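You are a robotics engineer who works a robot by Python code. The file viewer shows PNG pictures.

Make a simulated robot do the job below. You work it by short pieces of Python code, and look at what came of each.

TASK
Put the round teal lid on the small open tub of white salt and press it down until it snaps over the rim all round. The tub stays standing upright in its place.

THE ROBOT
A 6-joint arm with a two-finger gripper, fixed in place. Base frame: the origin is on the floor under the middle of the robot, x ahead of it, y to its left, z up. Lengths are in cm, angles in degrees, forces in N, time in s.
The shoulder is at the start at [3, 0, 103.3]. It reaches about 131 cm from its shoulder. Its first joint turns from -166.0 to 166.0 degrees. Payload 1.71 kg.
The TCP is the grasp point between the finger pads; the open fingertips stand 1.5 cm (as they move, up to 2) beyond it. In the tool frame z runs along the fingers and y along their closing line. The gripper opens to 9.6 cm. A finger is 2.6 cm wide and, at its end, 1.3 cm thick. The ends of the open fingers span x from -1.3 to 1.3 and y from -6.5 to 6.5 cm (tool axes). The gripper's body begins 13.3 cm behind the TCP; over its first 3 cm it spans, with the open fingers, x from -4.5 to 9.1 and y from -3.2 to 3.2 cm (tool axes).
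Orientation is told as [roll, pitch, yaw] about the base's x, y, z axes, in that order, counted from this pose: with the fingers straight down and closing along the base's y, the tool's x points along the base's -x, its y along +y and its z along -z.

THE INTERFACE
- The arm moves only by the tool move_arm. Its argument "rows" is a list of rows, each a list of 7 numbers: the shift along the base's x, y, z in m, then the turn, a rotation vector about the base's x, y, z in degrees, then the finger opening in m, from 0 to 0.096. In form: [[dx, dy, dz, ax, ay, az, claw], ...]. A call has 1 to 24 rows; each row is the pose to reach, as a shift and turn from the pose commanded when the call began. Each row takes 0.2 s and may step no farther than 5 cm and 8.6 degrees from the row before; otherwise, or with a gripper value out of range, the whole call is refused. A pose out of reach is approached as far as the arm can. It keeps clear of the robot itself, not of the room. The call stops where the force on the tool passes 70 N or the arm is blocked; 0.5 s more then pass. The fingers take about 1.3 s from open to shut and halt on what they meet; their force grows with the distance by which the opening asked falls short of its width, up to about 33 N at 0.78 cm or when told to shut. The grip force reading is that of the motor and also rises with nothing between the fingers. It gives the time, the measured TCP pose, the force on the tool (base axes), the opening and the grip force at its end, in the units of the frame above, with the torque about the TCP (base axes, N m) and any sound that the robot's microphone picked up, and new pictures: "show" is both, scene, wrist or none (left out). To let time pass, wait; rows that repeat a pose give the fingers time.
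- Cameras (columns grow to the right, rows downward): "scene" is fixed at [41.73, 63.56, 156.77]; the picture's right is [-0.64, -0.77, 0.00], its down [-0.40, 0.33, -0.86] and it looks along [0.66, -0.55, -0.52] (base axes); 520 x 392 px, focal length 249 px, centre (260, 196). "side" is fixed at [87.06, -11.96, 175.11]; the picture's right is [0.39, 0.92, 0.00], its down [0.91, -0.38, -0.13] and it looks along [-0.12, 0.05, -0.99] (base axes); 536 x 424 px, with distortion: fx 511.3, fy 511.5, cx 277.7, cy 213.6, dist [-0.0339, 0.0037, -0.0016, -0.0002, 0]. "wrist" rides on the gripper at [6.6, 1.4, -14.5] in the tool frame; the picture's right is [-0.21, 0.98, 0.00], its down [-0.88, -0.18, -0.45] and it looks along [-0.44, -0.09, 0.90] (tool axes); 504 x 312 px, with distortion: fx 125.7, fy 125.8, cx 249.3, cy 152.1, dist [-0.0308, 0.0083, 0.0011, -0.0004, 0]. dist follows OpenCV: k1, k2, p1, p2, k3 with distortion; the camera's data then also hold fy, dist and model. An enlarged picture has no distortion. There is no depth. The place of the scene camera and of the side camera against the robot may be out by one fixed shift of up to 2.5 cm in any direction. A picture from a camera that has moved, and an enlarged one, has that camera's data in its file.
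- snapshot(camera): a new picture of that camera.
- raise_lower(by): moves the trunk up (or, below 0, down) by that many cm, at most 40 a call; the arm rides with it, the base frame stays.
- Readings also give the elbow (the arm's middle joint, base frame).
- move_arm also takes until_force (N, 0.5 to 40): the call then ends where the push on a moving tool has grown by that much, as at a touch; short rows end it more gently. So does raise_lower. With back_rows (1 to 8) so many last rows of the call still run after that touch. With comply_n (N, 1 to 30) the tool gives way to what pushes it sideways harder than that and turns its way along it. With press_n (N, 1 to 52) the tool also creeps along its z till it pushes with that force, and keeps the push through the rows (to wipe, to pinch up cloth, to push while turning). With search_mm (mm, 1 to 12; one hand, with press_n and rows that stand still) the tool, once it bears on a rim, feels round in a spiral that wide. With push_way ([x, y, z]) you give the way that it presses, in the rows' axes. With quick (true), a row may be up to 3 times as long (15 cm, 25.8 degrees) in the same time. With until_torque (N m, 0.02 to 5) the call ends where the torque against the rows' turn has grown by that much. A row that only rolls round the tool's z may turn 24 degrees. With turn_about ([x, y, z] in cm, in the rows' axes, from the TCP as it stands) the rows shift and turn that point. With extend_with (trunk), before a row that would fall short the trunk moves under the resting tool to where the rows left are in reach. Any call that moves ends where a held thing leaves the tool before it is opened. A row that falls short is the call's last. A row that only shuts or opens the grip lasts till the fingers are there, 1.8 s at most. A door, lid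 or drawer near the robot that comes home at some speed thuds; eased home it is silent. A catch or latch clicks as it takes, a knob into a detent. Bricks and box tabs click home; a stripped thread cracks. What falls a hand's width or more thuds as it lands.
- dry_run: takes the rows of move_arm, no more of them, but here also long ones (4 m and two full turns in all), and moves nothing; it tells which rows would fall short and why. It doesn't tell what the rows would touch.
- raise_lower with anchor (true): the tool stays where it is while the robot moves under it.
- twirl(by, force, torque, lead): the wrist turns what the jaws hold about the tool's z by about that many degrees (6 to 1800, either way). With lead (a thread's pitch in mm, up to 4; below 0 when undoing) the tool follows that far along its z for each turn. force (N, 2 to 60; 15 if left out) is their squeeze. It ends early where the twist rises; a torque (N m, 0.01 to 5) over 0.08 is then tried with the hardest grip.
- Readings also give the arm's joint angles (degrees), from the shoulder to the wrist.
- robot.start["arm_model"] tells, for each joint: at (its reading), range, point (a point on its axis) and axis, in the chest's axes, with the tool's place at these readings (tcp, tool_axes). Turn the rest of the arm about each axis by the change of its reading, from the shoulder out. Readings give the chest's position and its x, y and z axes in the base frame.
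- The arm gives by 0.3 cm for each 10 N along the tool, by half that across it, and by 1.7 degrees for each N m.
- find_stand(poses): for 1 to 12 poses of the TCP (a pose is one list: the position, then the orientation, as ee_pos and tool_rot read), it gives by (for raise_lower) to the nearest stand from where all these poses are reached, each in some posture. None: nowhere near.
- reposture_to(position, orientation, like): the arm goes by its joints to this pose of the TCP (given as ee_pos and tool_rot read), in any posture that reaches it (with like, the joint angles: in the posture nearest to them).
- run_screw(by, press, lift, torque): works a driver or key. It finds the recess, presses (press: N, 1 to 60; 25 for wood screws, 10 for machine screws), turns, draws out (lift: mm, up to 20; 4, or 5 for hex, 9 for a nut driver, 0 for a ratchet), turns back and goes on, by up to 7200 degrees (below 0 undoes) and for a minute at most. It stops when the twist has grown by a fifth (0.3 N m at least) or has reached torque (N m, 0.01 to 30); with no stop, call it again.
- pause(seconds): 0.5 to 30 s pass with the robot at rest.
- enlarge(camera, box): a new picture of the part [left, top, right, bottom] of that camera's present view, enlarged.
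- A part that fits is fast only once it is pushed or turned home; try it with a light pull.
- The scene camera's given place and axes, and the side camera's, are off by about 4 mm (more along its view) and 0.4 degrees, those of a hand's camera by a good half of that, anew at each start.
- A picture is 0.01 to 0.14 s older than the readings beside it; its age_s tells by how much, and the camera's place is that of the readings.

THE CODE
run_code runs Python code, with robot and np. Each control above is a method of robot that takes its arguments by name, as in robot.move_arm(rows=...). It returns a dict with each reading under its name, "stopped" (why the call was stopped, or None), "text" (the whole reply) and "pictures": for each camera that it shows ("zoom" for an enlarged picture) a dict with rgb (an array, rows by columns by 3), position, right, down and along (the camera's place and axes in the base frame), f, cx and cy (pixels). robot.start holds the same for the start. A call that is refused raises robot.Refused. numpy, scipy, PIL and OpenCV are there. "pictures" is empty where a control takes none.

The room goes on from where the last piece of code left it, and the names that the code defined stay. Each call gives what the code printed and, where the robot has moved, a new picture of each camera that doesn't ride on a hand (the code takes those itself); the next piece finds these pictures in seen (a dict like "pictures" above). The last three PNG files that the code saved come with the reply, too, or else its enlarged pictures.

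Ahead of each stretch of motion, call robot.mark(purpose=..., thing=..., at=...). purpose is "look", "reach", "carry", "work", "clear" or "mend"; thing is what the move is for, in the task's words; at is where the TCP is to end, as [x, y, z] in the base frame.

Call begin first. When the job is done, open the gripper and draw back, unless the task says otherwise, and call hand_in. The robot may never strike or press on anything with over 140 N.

Request:
begin()

```text
The code runs in /workdir/runs/start0.
time: 0.0
ee_pos: [52.76, -11.79, 110.24]
tool_rot: [0.0, 0.0, 0.0]
ft_force: [0.2, 0.4, 0.2]
wrist_torque: [0.0, 0.0, -0.01]
grip_width: 9.59
grasp_force: 0.2
joint angles: [13.8, -4.3, 0.0, 111.4, 0.2, 89.2, -13.8]
elbow: [-1.01, 0.92, 153.02]
trunk travel left (down, up): [-20.0, 19.0]
chest position: [1.68, 0.09, 103.33]
chest axes: [[0.9999, -0.0002, -0.0156], [0.0002, 1.0, 0.0], [0.0156, 0.0, 0.9999]]
at 0 s; pictures: scene, side
```

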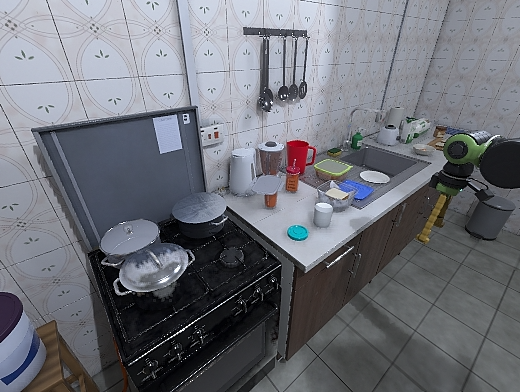

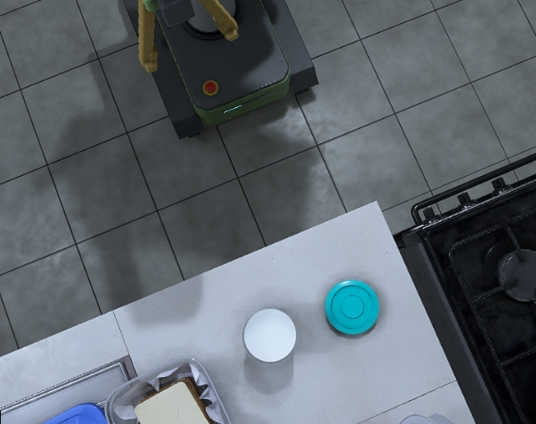

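```python
print(robot.start.keys())
print(robot.start['text'])
print(robot.start['arm_model'])
from PIL import Image
for k,p in robot.start['pictures'].items():
    print(k,{a:b for a,b in p.items() if a!='rgb'})
z1=robot.enlarge(camera='side',box=[230,265,400,385])
z2=robot.enlarge(camera='scene',box=[275,190,345,250])
for z in (z1,z2):
    p=z['pictures']['zoom']; print(p['rgb'].shape,{a:b for a,b in p.items() if a!='rgb'})
```

```text
dict_keys(['stopped', 'text', 'time', 'ee_pos', 'tool_rot', 'ft_force', 'wrist_torque', 'grip_width', 'grasp_force', 'joint angles', 'elbow', 'trunk travel left (down, up)', 'chest position', 'chest axes', 'pictures', 'arm_model'])
time: 0.0
ee_pos: [52.76, -11.79, 110.24]
tool_rot: [0.0, 0.0, 0.0]
ft_force: [0.2, 0.4, 0.2]
wrist_torque: [0.0, 0.0, -0.01]
grip_width: 9.59
grasp_force: 0.2
joint angles: [13.8, -4.3, 0.0, 111.4, 0.2, 89.2, -13.8]
elbow: [-1.01, 0.92, 153.02]
trunk travel left (down, up): [-20.0, 19.0]
chest position: [1.68, 0.09, 103.33]
chest axes: [[0.9999, -0.0002, -0.0156], [0.0002, 1.0, 0.0], [0.0156, 0.0, 0.9999]]
{'at': [13.8, -4.33, 0.0, 111.42, 0.17, 89.19, -13.79], 'range': [[-164.0, 164.0], [-52.0, 84.0], [0.0, 0.0], [28.0, 167.0], [-164.0, 164.0], [-115.0, 115.0], [-172.0, 172.0]], 'point': [[1.67, 0.0, -17.74], [1.39, 0.0, 0.06], [0.06, 0.27, 14.98], [-3.05, 0.9, 49.78], [38.87, -9.33, 33.6], [48.58, -11.72, 33.75], [48.77, -11.72, 27.25]], 'axis': [[0.0156, 0.0, -0.9999], [0.0, 0.0, 0.0], [0.0, 0.0, 0.0], [0.0, 0.0, 0.0], [0.971, -0.2385, 0.0151], [0.2385, 0.9711, 0.0067], [0.0301, -0.0005, -0.9996]], 'slides': [False, False, False, False, False, False, False], 'tcp': [49.34, -11.73, 8.56], 'tool_axes': [[-0.9996, 0.0003, -0.0301], [0.0003, 1.0, -0.0005], [0.0301, -0.0005, -0.9996]]}
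scene {'position': array([ 41.73,  63.56, 156.77]), 'right': array([-0.6385, -0.7696,  0.    ]), 'down': array([-0.3966,  0.3291, -0.857 ]), 'along': array([ 0.6595, -0.5472, -0.5153]), 'f': 249.2, 'cx': 260.0, 'cy': 196.0, 'age_s': 0.093}
wrist {'position': array([ 46.2 , -10.29, 124.66]), 'right': array([ 0.2071,  0.9784, -0.001 ]), 'down': array([ 0.8774, -0.1852,  0.4426]), 'along': array([ 0.4328, -0.0925, -0.8967]), 'f': 125.7, 'cx': 249.3, 'cy': 152.1, 'fy': 125.8, 'dist': array([-0.0308,  0.0083,  0.0011, -0.0004,  0.    ]), 'model': 'radial', 'age_s': 0.069}
side {'position': array([ 87.06, -11.96, 175.11]), 'right': array([0.3884, 0.9215, 0.    ]), 'down': array([ 0.9131, -0.3848, -0.1346]), 'along': array([-0.124 ,  0.0523, -0.9909]), 'f': 511.3, 'cx': 277.7, 'cy': 213.6, 'fy': 511.5, 'dist': array([-0.0339,  0.0037, -0.0016, -0.0002,  0.    ]), 'model': 'radial', 'age_s': 0.07}
(421, 536, 3) {'position': array([ 87.06, -11.96, 175.11]), 'right': array([0.3884, 0.9215, 0.    ]), 'down': array([ 0.9131, -0.3848, -0.1346]), 'along': array([-0.124 ,  0.0523, -0.9909]), 'f': 1601.5, 'cx': 150.1, 'cy': -140.6, 'age_s': 0.07}
(392, 520, 3) {'position': array([ 41.73,  63.56, 156.77]), 'right': array([-0.6385, -0.7696,  0.    ]), 'down': array([-0.3966,  0.3291, -0.857 ]), 'along': array([ 0.6595, -0.5472, -0.5153]), 'f': 1628.1, 'cx': -66.7, 'cy': 39.2, 'age_s': 0.093}
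at 0 s; pictures: 002_zoom.png, 003_zoom.png
```

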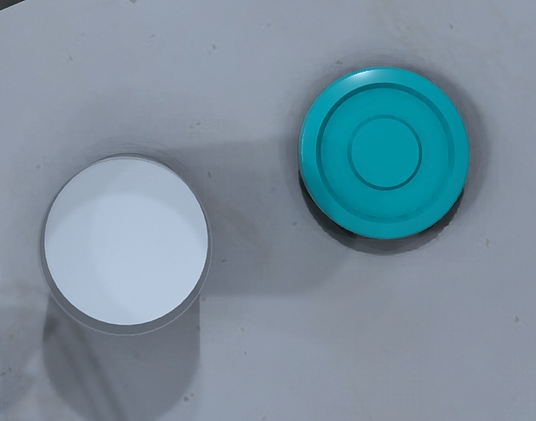

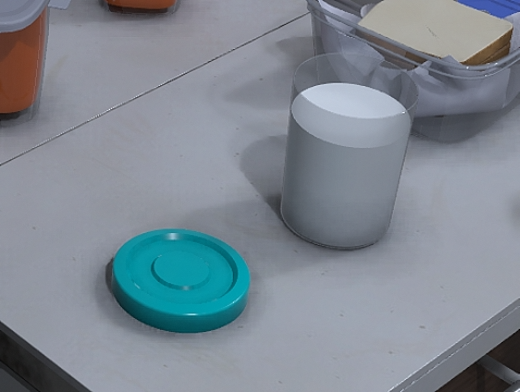

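```python
import pickle
Z={}
def zoom(name,cam,box,save=True,scale=2):
    p=robot.enlarge(camera=cam,box=box)['pictures']['zoom']
    Z[name]=p
    im=Image.fromarray(p['rgb'])
    if save: im.resize((im.width*scale,im.height*scale),Image.BICUBIC).save(name+'.png')
    print(name,p['rgb'].shape,p['f'],p['cx'],p['cy'])
    return p
zoom('side_tub','side',[225,300,315,371])
zoom('side_lid','side',[308,272,398,343])
w=robot.snapshot(camera='wrist')['pictures']['wrist']
Z['w0']=w
Image.fromarray(w['rgb']).resize((1512,936),Image.BICUBIC).save('w0.png')
```

```text
side_tub (421, 536, 3) 3006.5 313.3 -509.1
side_lid (421, 536, 3) 3006.5 -176.7 -343.7
at 0 s; pictures: side_tub.png, side_lid.png, w0.png
```

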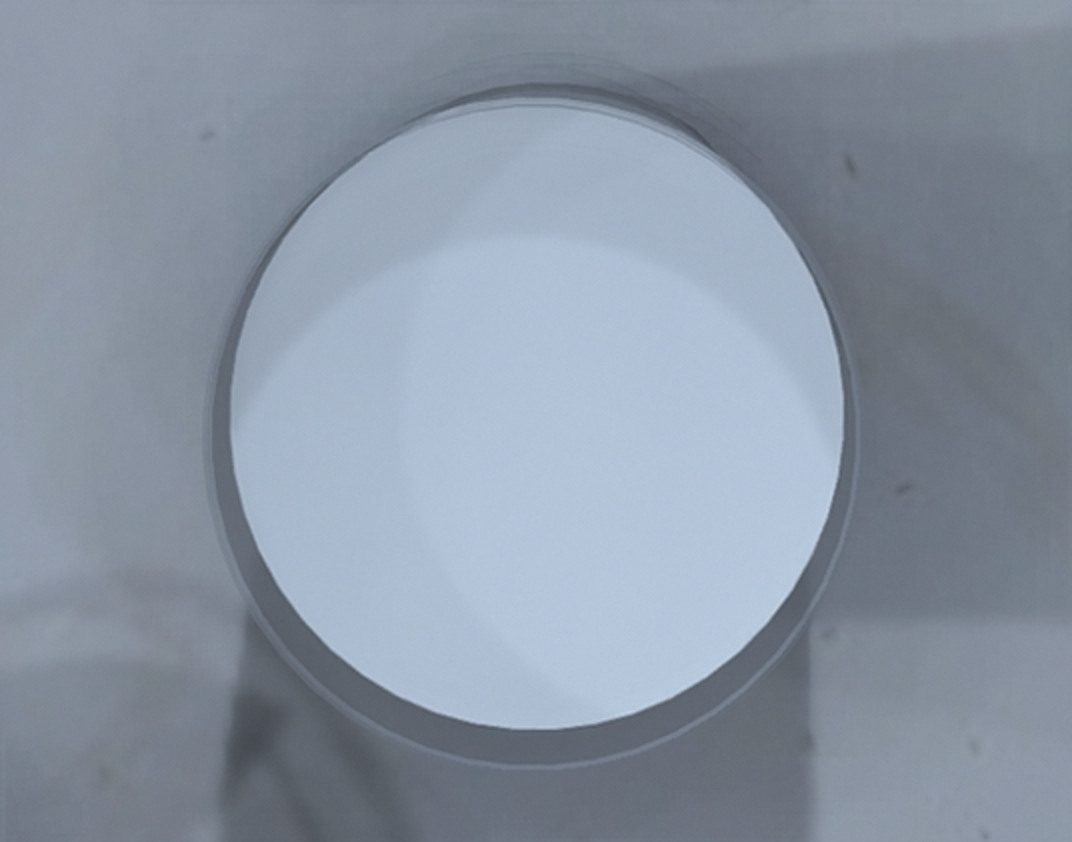

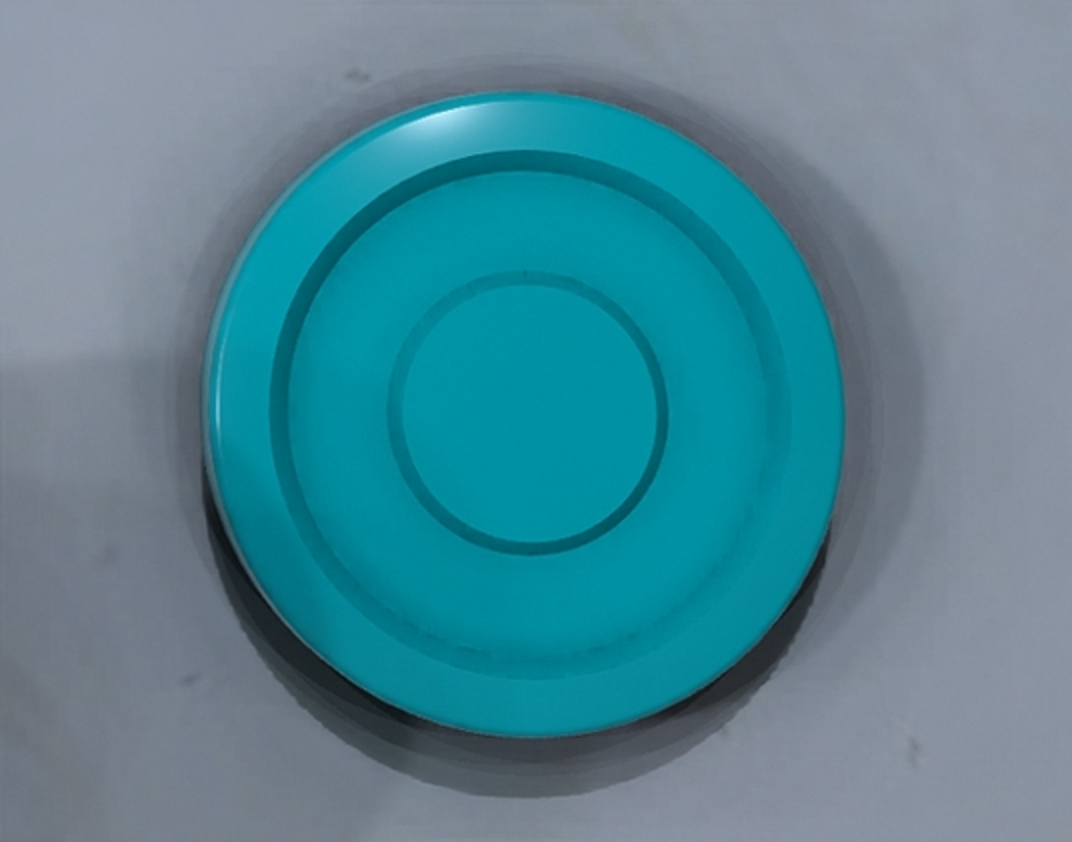

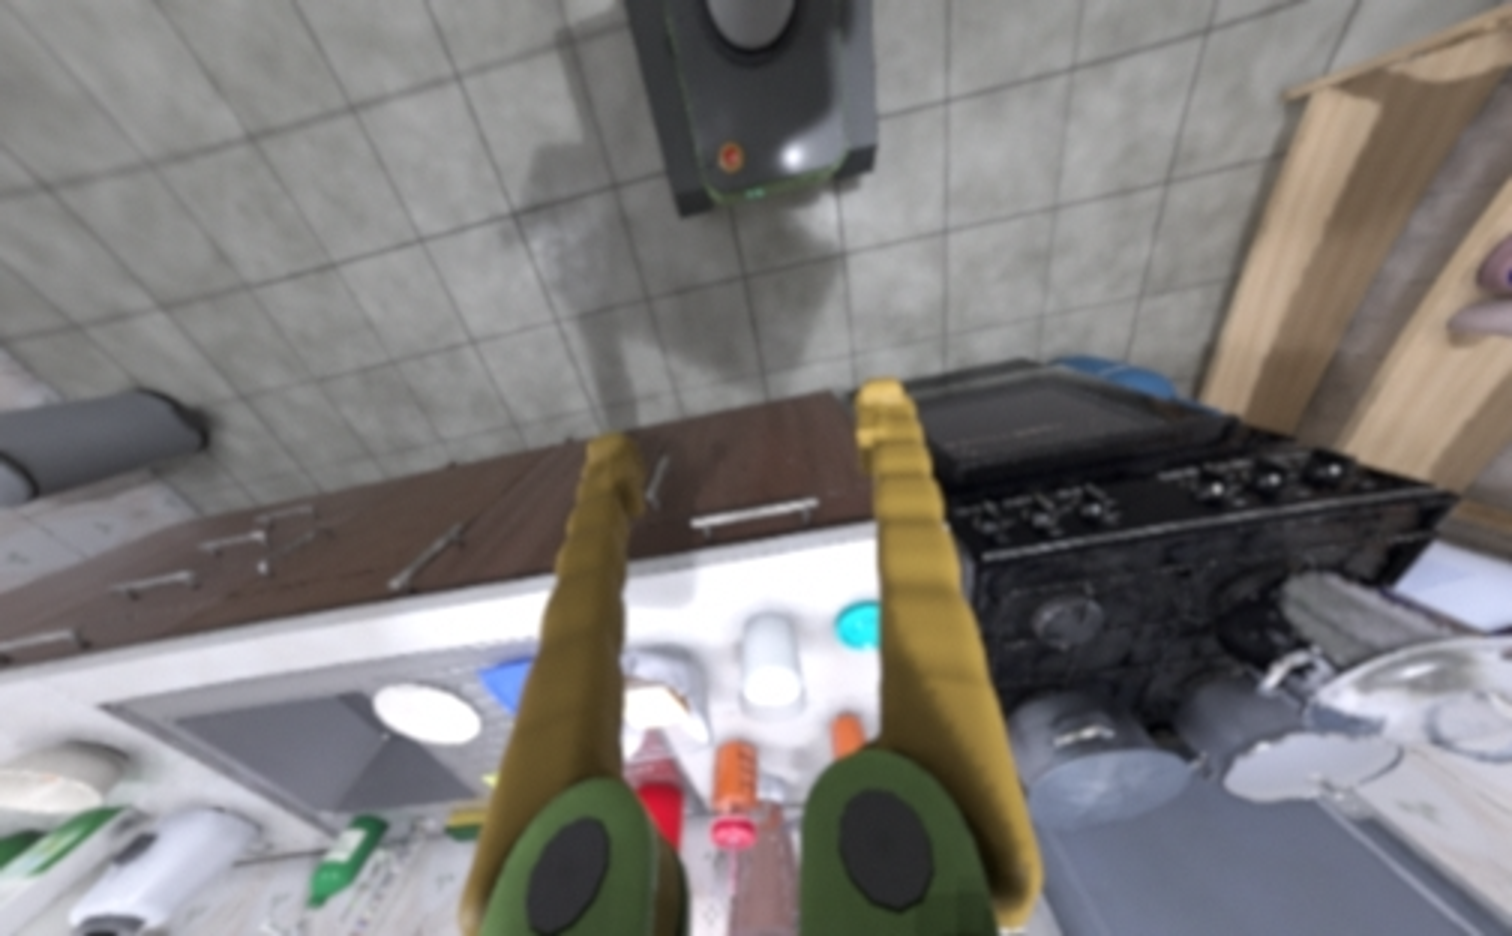

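```python
zoom('sc_tub','scene',[298,194,350,233])
zoom('sc_lid','scene',[272,213,324,252])
zoom('sc_all','scene',[230,120,510,330])
```

```text
sc_tub (392, 520, 3) 2492.0 -380.0 21.0
sc_lid (392, 520, 3) 2492.0 -120.0 -169.0
sc_all (392, 520, 3) 462.8 55.7 142.1
at 0 s; pictures: sc_tub.png, sc_lid.png, sc_all.png
```

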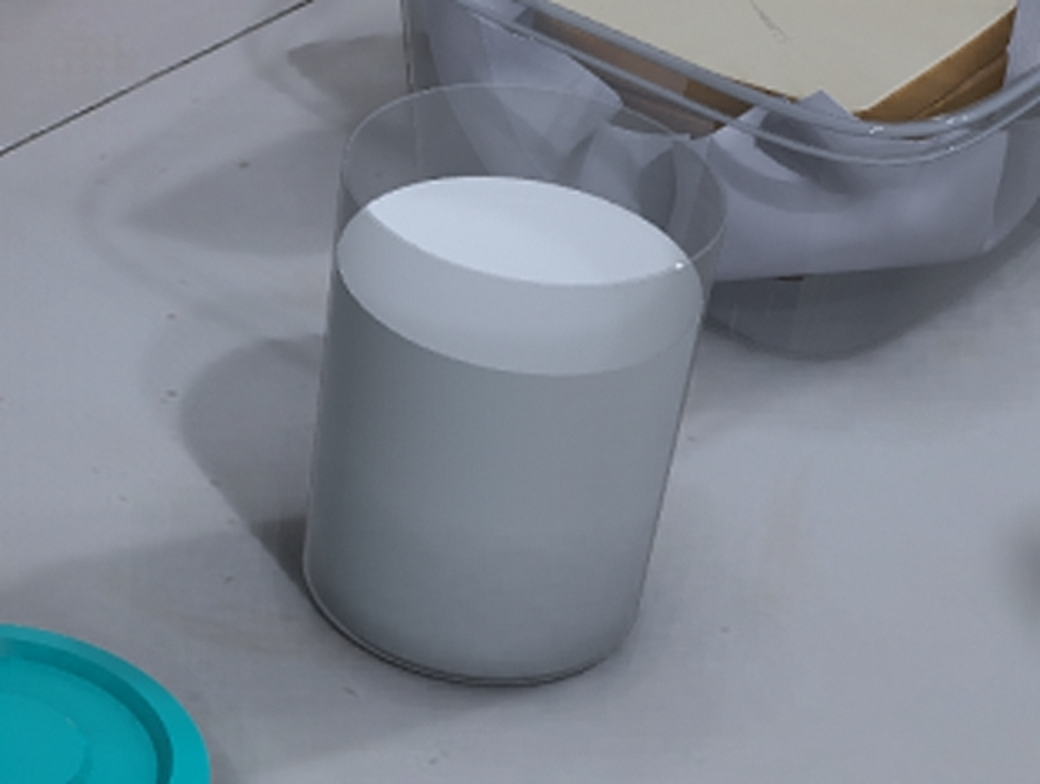

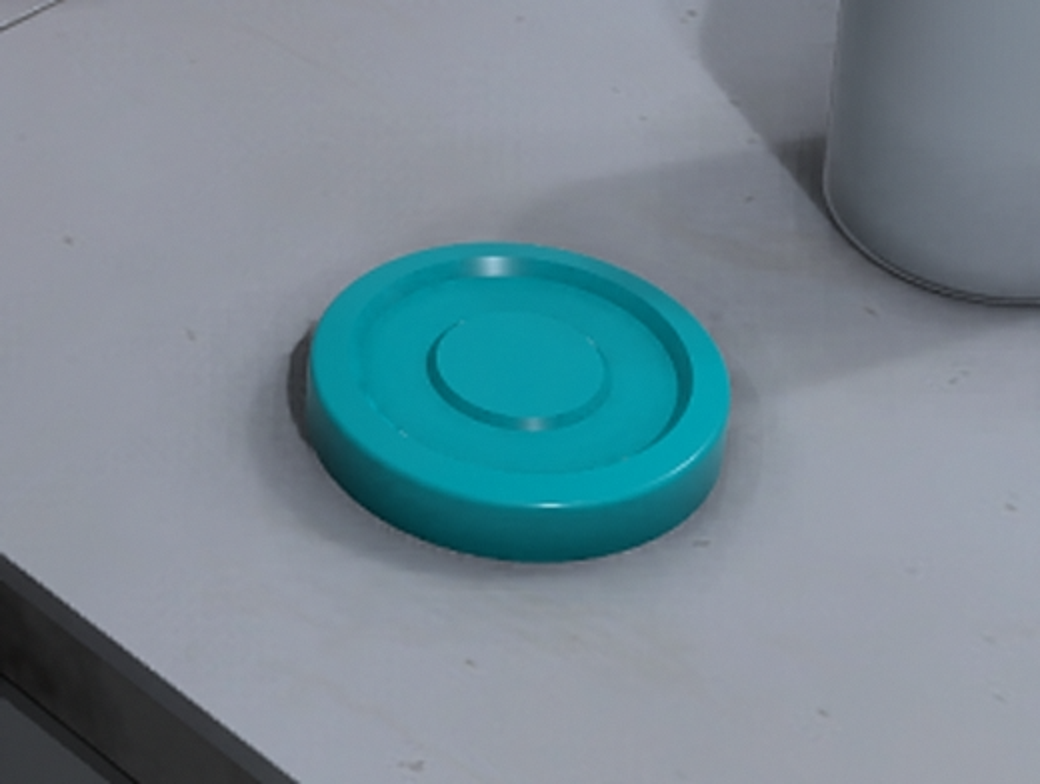

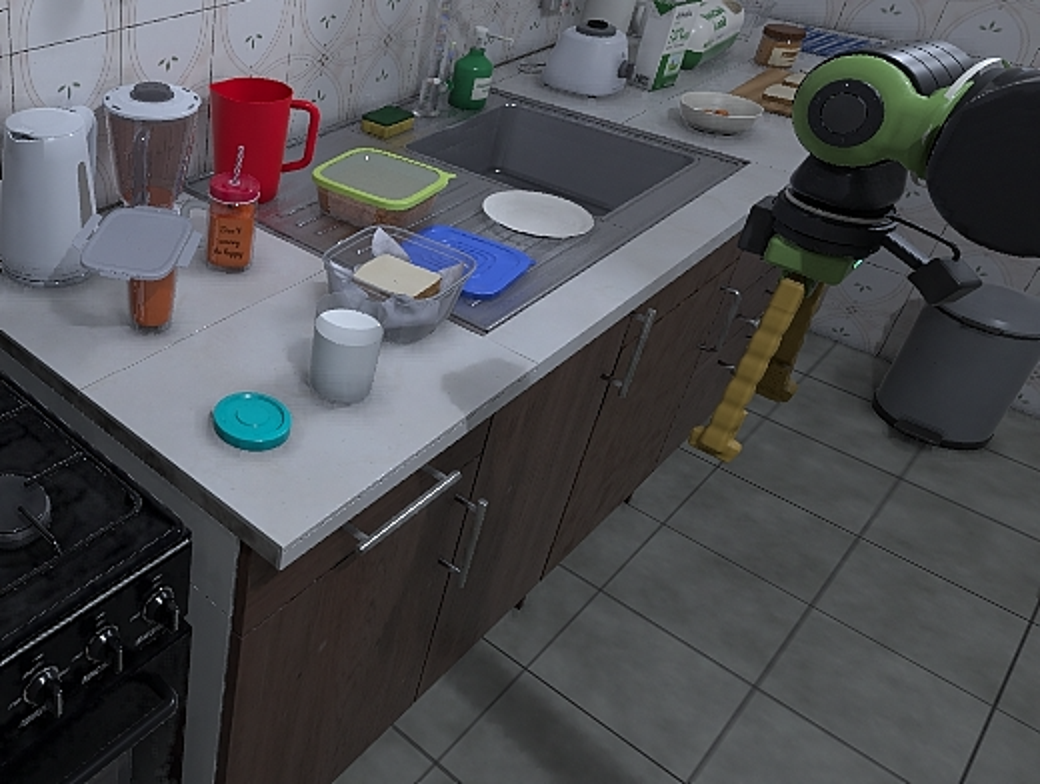

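```python
import cv2
from scipy.optimize import least_squares
from scipy.spatial.transform import Rotation as Rot
from scipy import ndimage as ndi
def proj(p,X,shift=np.zeros(3)):
    X=np.atleast_2d(X).astype(float)-(np.array(p['position'])+shift)
    x=X@p['right']; y=X@p['down']; z=X@p['along']
    a=x/z;b=y/z
    if 'dist' in p and p['dist'] is not None:
        k1,k2,p1,p2,k3=p['dist']; r2=a*a+b*b
        s=1+k1*r2+k2*r2**2+k3*r2**3
        a,b=a*s+2*p1*a*b+p2*(r2+2*a*a), b*s+p1*(r2+2*b*b)+2*p2*a*b
    return np.stack([p['f']*a+p['cx'],p.get('fy',p['f'])*b+p['cy']],1)
def ray(p,uv):
    uv=np.atleast_2d(uv).astype(float)
    if 'dist' in p and p['dist'] is not None:
        K=np.array([[p['f'],0,p['cx']],[0,p.get('fy',p['f']),p['cy']],[0,0,1]])
        ab=cv2.undistortPoints(uv.reshape(-1,1,2),K,np.array(p['dist'])).reshape(-1,2)
    else:
        ab=np.stack([(uv[:,0]-p['cx'])/p['f'],(uv[:,1]-p['cy'])/p['f']],1)
    d=ab[:,:1]*p['right']+ab[:,1:]*p['down']+p['along']
    return d/np.linalg.norm(d,axis=1,keepdims=True)
def onz(p,uv,z,shift=np.zeros(3)):
    d=ray(p,uv); o=np.array(p['position'])+shift
    return o+d*((z-o[2])/d[:,2])[:,None]
def tri(obs):
    A=np.zeros((3,3));b=np.zeros(3)
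    for p,uv in obs:
        d=ray(p,uv)[0]; M=np.eye(3)-np.outer(d,d); A+=M; b+=M@p['position']
    X=np.linalg.solve(A,b)
    return X,[np.linalg.norm(np.cross(ray(p,uv)[0],X-p['position'])) for p,uv in obs]
def fitc(P):
    A=np.c_[2*P[:,:2],np.ones(len(P))]; s=np.linalg.lstsq(A,(P[:,:2]**2).sum(1),rcond=None)[0]
    r=np.sqrt(s[2]+s[0]**2+s[1]**2)
    return s[:2],r,np.std(np.linalg.norm(P[:,:2]-s[:2],axis=1))
h=lambda L:np.array(L,float)/2
E={}
E['rim_side']=h([(203,432),(860,432),(530,770),(530,98),(300,673),(765,668),(250,607),(812,607)])
E['rim_sc']=h([(341,170),(360,122),(420,91),(490,82),(560,90),(620,107),(690,150),(726,210),(705,250),(660,275),(580,285),(500,276),(420,248),(368,208)])
E['salt_side']=h([(230,415),(843,415),(535,730),(300,620),(770,622),(300,213),(772,213)])
E['salt_sc']=h([(337,255),(368,206),(420,184),(490,176),(560,184),(640,215),(685,258),(701,300),(660,355),(570,375),(480,362),(400,328),(355,290)])
E['base_sc']=h([(305,575),(320,612),(360,645),(420,673),(500,686),(560,680),(610,657)])
E['lidin_side']=h([(269,412),(791,415),(528,150),(528,679),(345,225),(712,228)])
E['lidin_sc']=h([(340,358),(490,256),(693,385),(560,476),(620,462),(400,440),(400,273),(600,280)])
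E['lidbot_sc']=h([(320,458),(360,505),(440,546),(540,562),(620,550),(690,508),(716,470)])
E['lidout_side']=h([(845,415),(528,92),(528,738),(212,415),(750,185),(755,645)])
E['boss_side']=h([(404,412),(657,412),(530,285),(530,542)])
E['boss_sc']=h([(437,357),(520,311),(603,372),(533,417),(470,400),(580,330)])
for name,a,b in [('rim','side_tub','sc_tub'),('salt','side_tub','sc_tub'),('lidin','side_lid','sc_lid'),('boss','side_lid','sc_lid')]:
    best=None
    for z in np.arange(80,110,0.05):
        c1,r1,s1=fitc(onz(Z[a],E[name+'_side'],z)); c2,r2,s2=fitc(onz(Z[b],E[name+'_sc'],z))
        d=np.linalg.norm(c1-c2)
        if best is None or d<best[0]: best=(d,z,c1,r1,s1,c2,r2,s2)
    print(name,[np.round(x,2) for x in best])
for z in np.arange(86,94,1.):
    print(z,'base',fitc(onz(Z['sc_tub'],E['base_sc'],z)),'lidbot',fitc(onz(Z['sc_lid'],E['lidbot_sc'],z)),'lidout',fitc(onz(Z['side_lid'],E['lidout_side'],z)))
```

```text
rim [np.float64(0.06), np.float64(98.6), array([ 93.79, -16.08]), np.float64(4.08), np.float64(0.0), array([ 93.82, -16.03]), np.float64(4.04), np.float64(0.06)]
salt [np.float64(0.03), np.float64(96.25), array([ 93.81, -16.06]), np.float64(3.95), np.float64(0.01), array([ 93.79, -16.05]), np.float64(3.87), np.float64(0.06)]
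lidin [np.float64(0.07), np.float64(89.25), array([95.53, -2.04]), np.float64(3.67), np.float64(0.0), array([95.57, -1.99]), np.float64(3.7), np.float64(0.04)]
boss [np.float64(0.07), np.float64(89.3), array([95.53, -2.05]), np.float64(1.78), np.float64(0.0), array([95.46, -2.07]), np.float64(1.77), np.float64(0.02)]
86.0 base (array([ 95.09789953, -18.00297539]), np.float64(3.806267474707133), np.float64(0.016918460494106197)) lidbot (array([96.72671756, -3.52536613]), np.float64(4.467188804045186), np.float64(0.019255401795857833)) lidout (array([95.83009295, -1.67999784]), np.float64(4.634947184846475), np.float64(0.015419506428912978))
87.0 base (array([ 94.3437961 , -16.85046761]), np.float64(3.7524838449959295), np.float64(0.016679397889975568)) lidbot (array([95.94959848, -2.57743104]), np.float64(4.4040661701058585), np.float64(0.018983317554024687)) lidout (array([95.73167422, -1.7953609 ]), np.float64(4.58293341327333), np.float64(0.01524646741613258))
88.0 base (array([ 93.58969268, -15.69795983]), np.float64(3.6987002152844135), np.float64(0.016440335285838326)) lidbot (array([95.17247939, -1.62949596]), np.float64(4.340943536150469), np.float64(0.01871123331210753)) lidout (array([95.63325549, -1.91072396]), np.float64(4.5309196417016935), np.float64(0.015073428403356673))
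89.0 base (array([ 92.83558925, -14.54545205]), np.float64(3.6449165855735535), np.float64(0.016201272681707082)) lidbot (array([94.39536031, -0.68156087]), np.float64(4.277820902216658), np.float64(0.01843914907028615)) lidout (array([95.53483676, -2.02608702]), np.float64(4.478905870128263), np.float64(0.01490038939056912))
90.0 base (array([ 92.08148582, -13.39294428]), np.float64(3.5911329558639804), np.float64(0.015962210077570062)) lidbot (array([93.61824123,  0.26637422]), np.float64(4.214698268276166), np.float64(0.01816706482843864)) lidout (array([95.43641803, -2.14145007]), np.float64(4.426892098574576), np.float64(0.01472735037757466))
91.0 base (array([ 91.3273824, -12.2404365]), np.float64(3.5373493261528526), np.float64(0.015723147473427075)) lidbot (array([92.84112214,  1.21430931]), np.float64(4.151575634335314), np.float64(0.017894980586588664)) lidout (array([95.3379993 , -2.25681313]), np.float64(4.374878326998394), np.float64(0.01455431136482013))
92.0 base (array([ 90.57327897, -11.08792872]), np.float64(3.483565696442694), np.float64(0.015484084869283625)) lidbot (array([92.06400306,  2.16224439]), np.float64(4.0884530003929225), np.float64(0.01762289634473703)) lidout (array([95.23958057, -2.37217619]), np.float64(4.322864555425308), np.float64(0.014381272352056738))
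93.0 base (array([89.81917554, -9.93542095]), np.float64(3.4297820667373817), np.float64(0.015245022265122811)) lidbot (array([91.28688397,  3.11017948]), np.float64(4.025330366451076), np.float64(0.017350812102886207)) lidout (array([95.14116185, -2.48753925]), np.float64(4.270850783852052), np.float64(0.014208233339284167))
at 0 s; pictures: none, as the robot has not moved
```

```python
zoom('sc_f','scene',[400,192,465,250])
zoom('side_f','side',[125,0,255,100])
p=robot.enlarge(camera='wrist',box=[170,110,340,215])['pictures']['zoom']; Z['w_f']=p
Image.fromarray(p['rgb']).resize((1008,624),Image.BICUBIC).save('w_f.png')
tcp=np.array(robot.start['ee_pos'])
for n in ('sc_f','side_f','w_f'):
    print(n,2*proj(Z[n],[tcp,tcp+[0,4.8,-1.5],tcp+[0,-4.8,-1.5],tcp+[0,6.5,-1.5],tcp+[0,-6.5,-1.5]]))
```

```text
sc_f (392, 520, 3) 1684.3 -905.9 27.0
side_f (421, 536, 3) 2091.0 629.0 882.1
sc_f [[555.92412334 551.46461415]
 [441.87707588 701.17273916]
 [613.83987517 516.11890949]
 [408.72379251 736.84988608]
 [641.84027253 485.98692288]]
side_f [[454.72381649 382.03754812]
 [737.78675116 318.31140224]
 [203.84593088 529.30747672]
 [831.54467127 281.26131664]
 [108.49206297 566.98822906]]
w_f [[464.64454843 235.34407187]
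 [669.5662908  168.54521693]
 [270.79135323 246.28121513]
 [744.61525878 153.91539471]
 [204.30899939 259.24108711]]
at 0 s; pictures: sc_f.png, side_f.png, w_f.png
```

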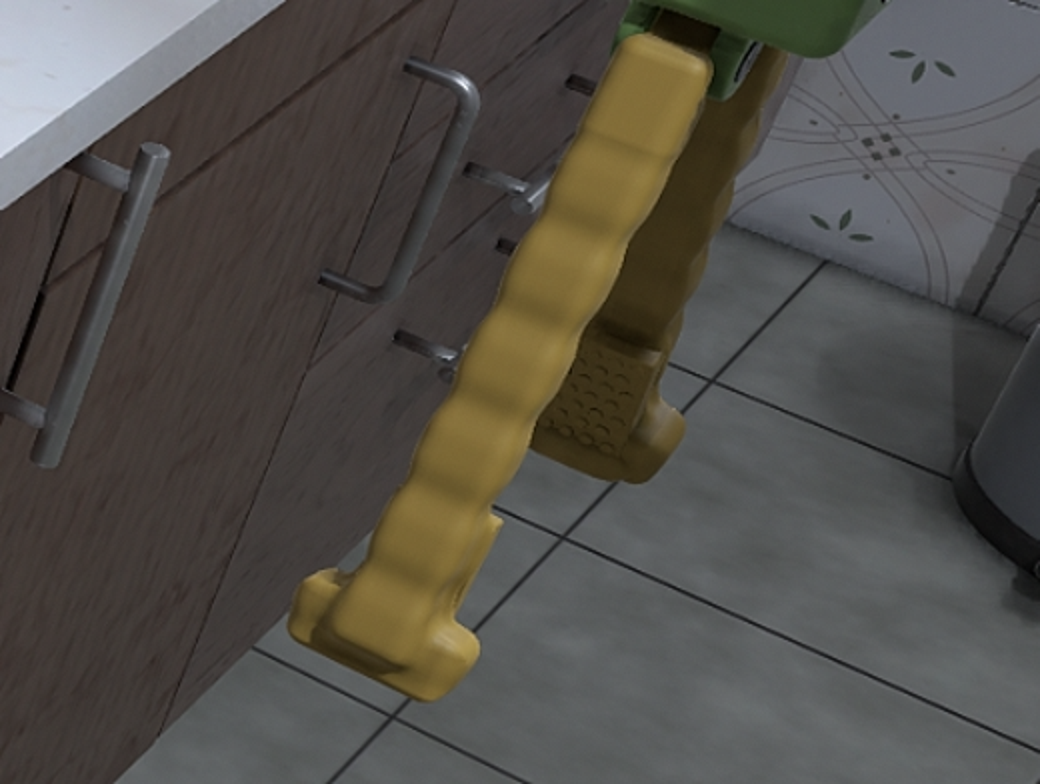

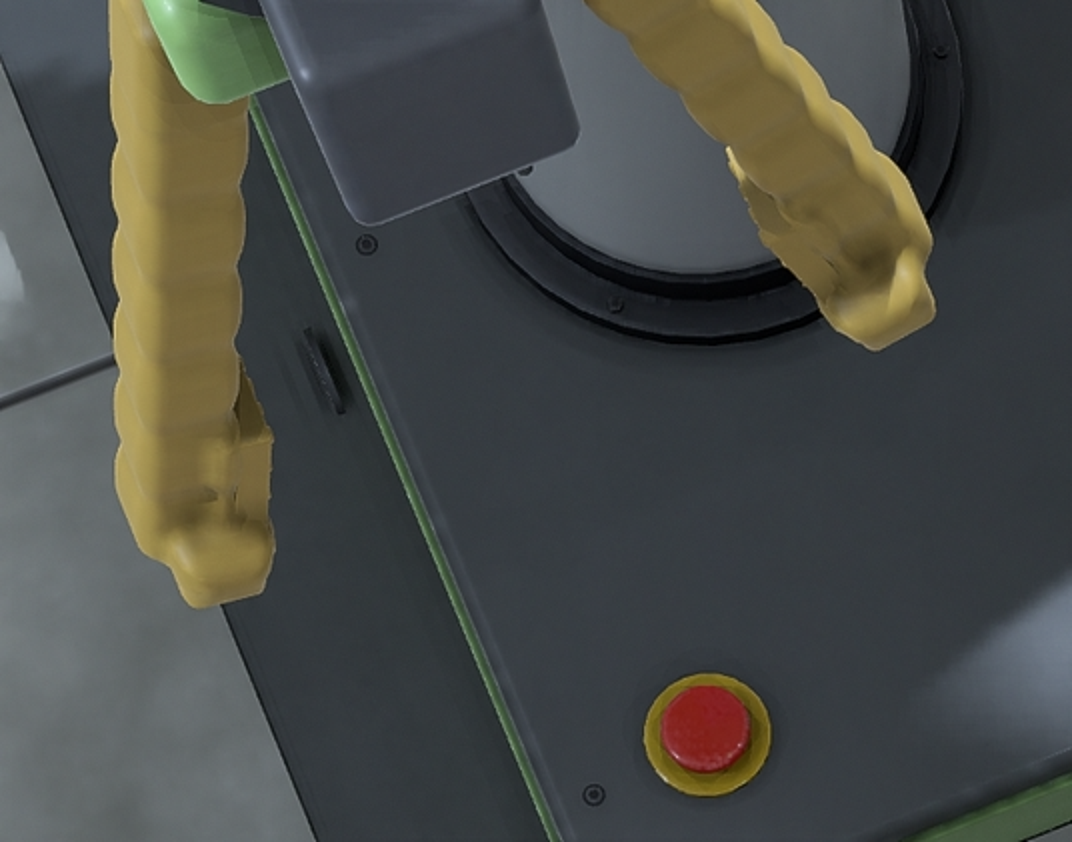

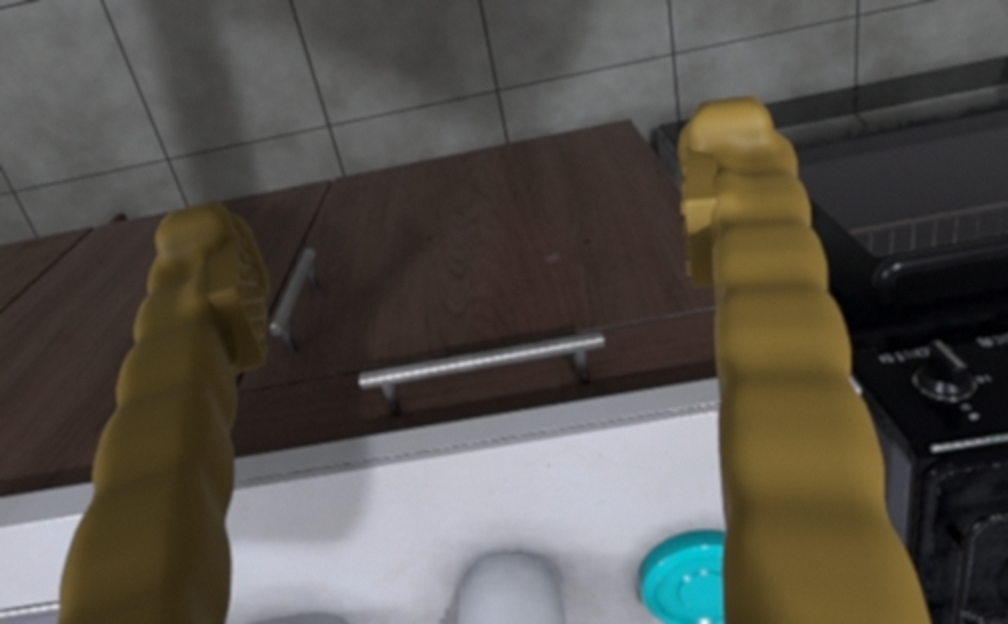

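```python
zoom('w_lid','wrist',[235,190,315,240])
obs=[('sc_f',(445,660),(-1,1)),('sc_f',(315,607),(1,1)),('sc_f',(650,440),(-1,-1)),
     ('side_f',(885,300),(1,1)),('side_f',(222,562),(1,-1)),
     ('w_f',(730,125),(-1,1)),('w_f',(190,235),(-1,-1))]
def res(v):
    s=v[:3];a,b,c=v[3:6];r=[]
    for n,uv,(sx,sy) in obs:
        X=tcp+[sx*a,sy*b,c]
        p=Z[n]; sh=np.zeros(3) if n[0]=='w' else s
        d=np.linalg.norm(X-p['position'])
        r+=list((proj(p,X,sh)[0]-np.array(uv)/2)/p['f']*d)
    r+=[(a-1.0)*.5,(b-5.6)*.2,(c+1.0)*.5]
    return r
o=least_squares(res,[0,0,0,1,5.6,-1]); print(o.x.round(2),np.round(o.fun,2))
S0=o.x[:3]
print('lid in wrist', 2*proj(Z['w_lid'],np.array([95.53,-2.04,89.3])+S0), 2*proj(Z['w_lid'],np.array([95.53,-2.04,89.3])))
```

```text
w_lid (313, 504, 3) 764.5 92.2 -231.0
[-1.01 -1.27 -1.42  1.08  5.85 -0.5 ] [-0.1   0.06  0.32  0.03  0.14 -0.12  0.27  0.12  0.05  0.21 -0.06  0.05
  0.23 -0.07  0.04  0.05  0.25]
lid in wrist [[668.99306403 250.87475914]] [[720.14731603 301.23691496]]
at 0 s; pictures: w_lid.png
```

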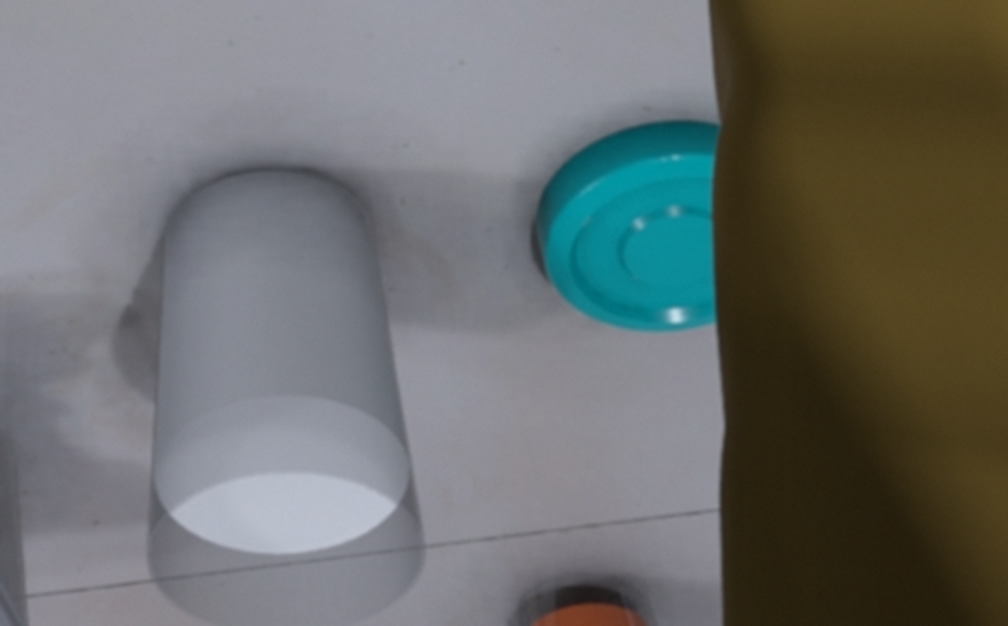

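```python
from scipy.interpolate import CubicSpline
def bez(P,n):
    P=np.array(P,float); t=np.linspace(0,1,400)
    from math import comb
    m=len(P)-1
    C=sum(comb(m,i)*((1-t)**(m-i)*t**i)[:,None]*P[i] for i in range(m+1))
    s=np.r_[0,np.cumsum(np.linalg.norm(np.diff(C,axis=0),axis=1))]
    u=np.arange(1,n+1)/n; u=0.35*u+0.65*(1-np.cos(np.pi*u))/2
    return np.stack([np.interp(u*s[-1],s,C[:,k]) for k in range(3)],1)
def mkrows(pts,start,claw,rot=(0,0,0)):
    n=len(pts); cl=np.broadcast_to(claw,(n,))
    return [[*((np.array(p)-start)/100).tolist(),*(np.array(rot)*(i+1)/n).tolist(),float(cl[i])] for i,p in enumerate(pts)]
cur=np.array(robot.start['ee_pos'])
hov=np.array([94.4,-3.3,93.0])
pts=bez([cur,[72,-5,110],[94.4,-3.0,106],hov],16)
print(pts.round(1), np.linalg.norm(np.diff(np.r_[[cur],pts],axis=0),axis=1).max())
rows=mkrows(pts,cur,0.096)
print(robot.dry_run(rows=rows+mkrows([[94.5,-3.3,88],[94.5,-3.3,102],[92.8,-17.3,102],[92.8,-17.3,97]],cur,0.096))['text'])
print(robot.find_stand(poses=[[94.5,-3.3,88,0,0,0],[92.8,-17.3,103,0,0,0],[92.8,-17.3,97,0,0,0]])['text'])
```

```text
[[ 54.1 -11.3 110.2]
 [ 56.  -10.7 110.2]
 [ 58.5  -9.9 110.1]
 [ 61.4  -9.1 109.9]
 [ 64.9  -8.2 109.6]
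 [ 68.6  -7.3 109.1]
 [ 72.6  -6.4 108.5]
 [ 76.7  -5.6 107.6]
 [ 80.7  -4.9 106.4]
 [ 84.5  -4.3 105. ]
 [ 87.9  -3.9 103.2]
 [ 90.7  -3.5 101. ]
 [ 92.7  -3.3  98.7]
 [ 93.9  -3.3  96.4]
 [ 94.3  -3.3  94.4]
 [ 94.4  -3.3  93. ]] 4.248752021705391
every row is in reach
by: 10.0
at 0 s; pictures: scene, side
```

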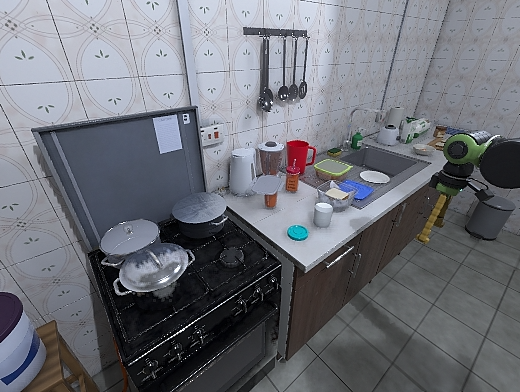

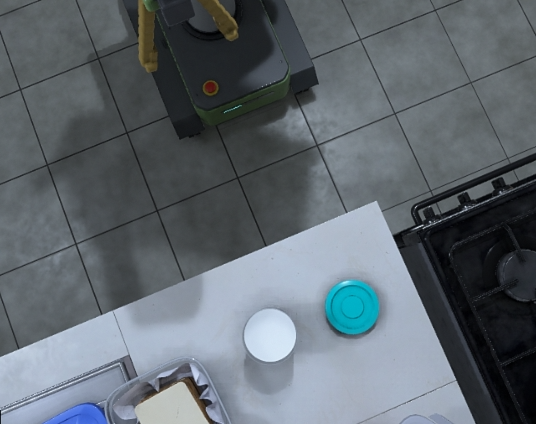

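```python
for P in ([94.5,-3.3,88],[94.5,-3.3,93],[94.5,-3.3,101],[92.8,-17.3,97],[92.8,-17.3,101],[92.8,-17.3,103],[92.8,-17.3,108],[85,-17.3,110]):
    print(P,robot.find_stand(poses=[P+[0,0,0]])['text'],'|',robot.dry_run(rows=mkrows([P],cur,0.096))['text'])
```

```text
[94.5, -3.3, 88] by: 0.0 | every row is in reach
[94.5, -3.3, 93] by: 10.0 | every row is in reach
[94.5, -3.3, 101] by: 10.0 | every row is in reach
[92.8, -17.3, 97] by: 10.0 | every row is in reach
[92.8, -17.3, 101] by: 10.0 | every row is in reach
[92.8, -17.3, 103] by: 10.0 | every row is in reach
[92.8, -17.3, 108] by: 10.0 | every row is in reach
[85, -17.3, 110] by: 10.0 | every row is in reach
at 0 s; pictures: scene, side
```

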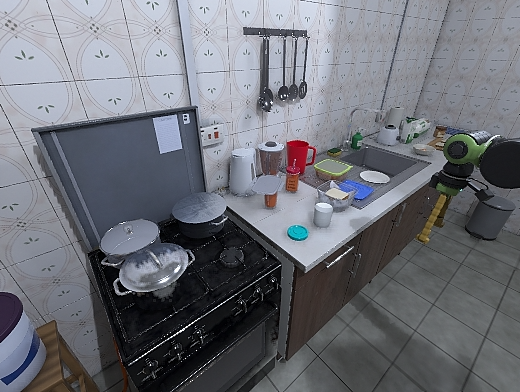

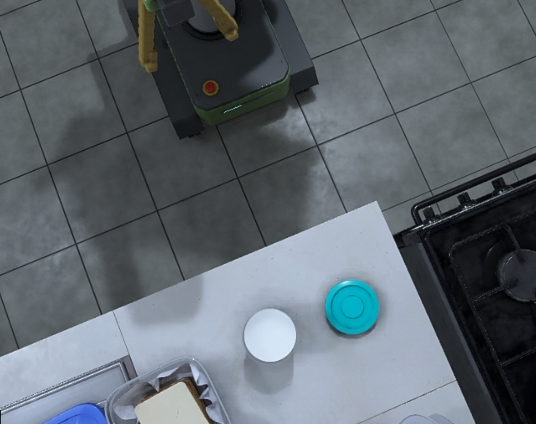

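```python
robot.mark(purpose='reach',thing='round teal lid',at=[94.5,-3.3,88.0])
r=robot.move_arm(rows=rows)
print(r['text']); cur=hov.copy()
w=robot.snapshot(camera='wrist')['pictures']['wrist']; Z['w1']=w
print({a:b for a,b in w.items() if a!='rgb'})
Image.fromarray(w['rgb']).resize((1512,936),Image.BICUBIC).save('w1.png')
zoom('w1_lid','wrist',[175,100,325,200])
zoom('sc1','scene',[265,185,345,250])
```

```text
time: 4.3
ee_pos: [94.23, -3.41, 93.15]
tool_rot: [0.0, 0.0, 0.0]
ft_force: [-0.8, 0.3, 0.2]
wrist_torque: [-0.04, -0.01, 0.0]
grip_width: 9.59
grasp_force: 0.1
joint angles: [2.1, 47.4, 0.0, 112.1, 0.0, 89.2, -2.1]
elbow: [39.59, -1.56, 136.93]
joints allow a turn about the tool's z of: [170.0, -170.0]
trunk travel left (down, up): [-20.0, 19.0]
chest position: [1.69, 0.09, 103.33]
chest axes: [[0.9999, -0.0002, -0.0157], [0.0002, 1.0, 0.0], [0.0157, 0.0, 0.9999]]
{'position': array([ 87.68,  -1.98, 107.54]), 'right': array([0.2082, 0.9781, 0.    ]), 'down': array([ 0.8769, -0.1867,  0.443 ]), 'along': array([ 0.4333, -0.0923, -0.8966]), 'f': 125.7, 'cx': 249.3, 'cy': 152.1, 'fy': 125.8, 'dist': array([-0.0308,  0.0083,  0.0011, -0.0004,  0.    ]), 'model': 'radial', 'age_s': 0.078}
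w1_lid (313, 504, 3) 387.3 249.6 163.2
sc1 (392, 520, 3) 1502.9 -11.4 66.3
at 4 s; pictures: scene, side, w1.png, w1_lid.png, sc1.png
```

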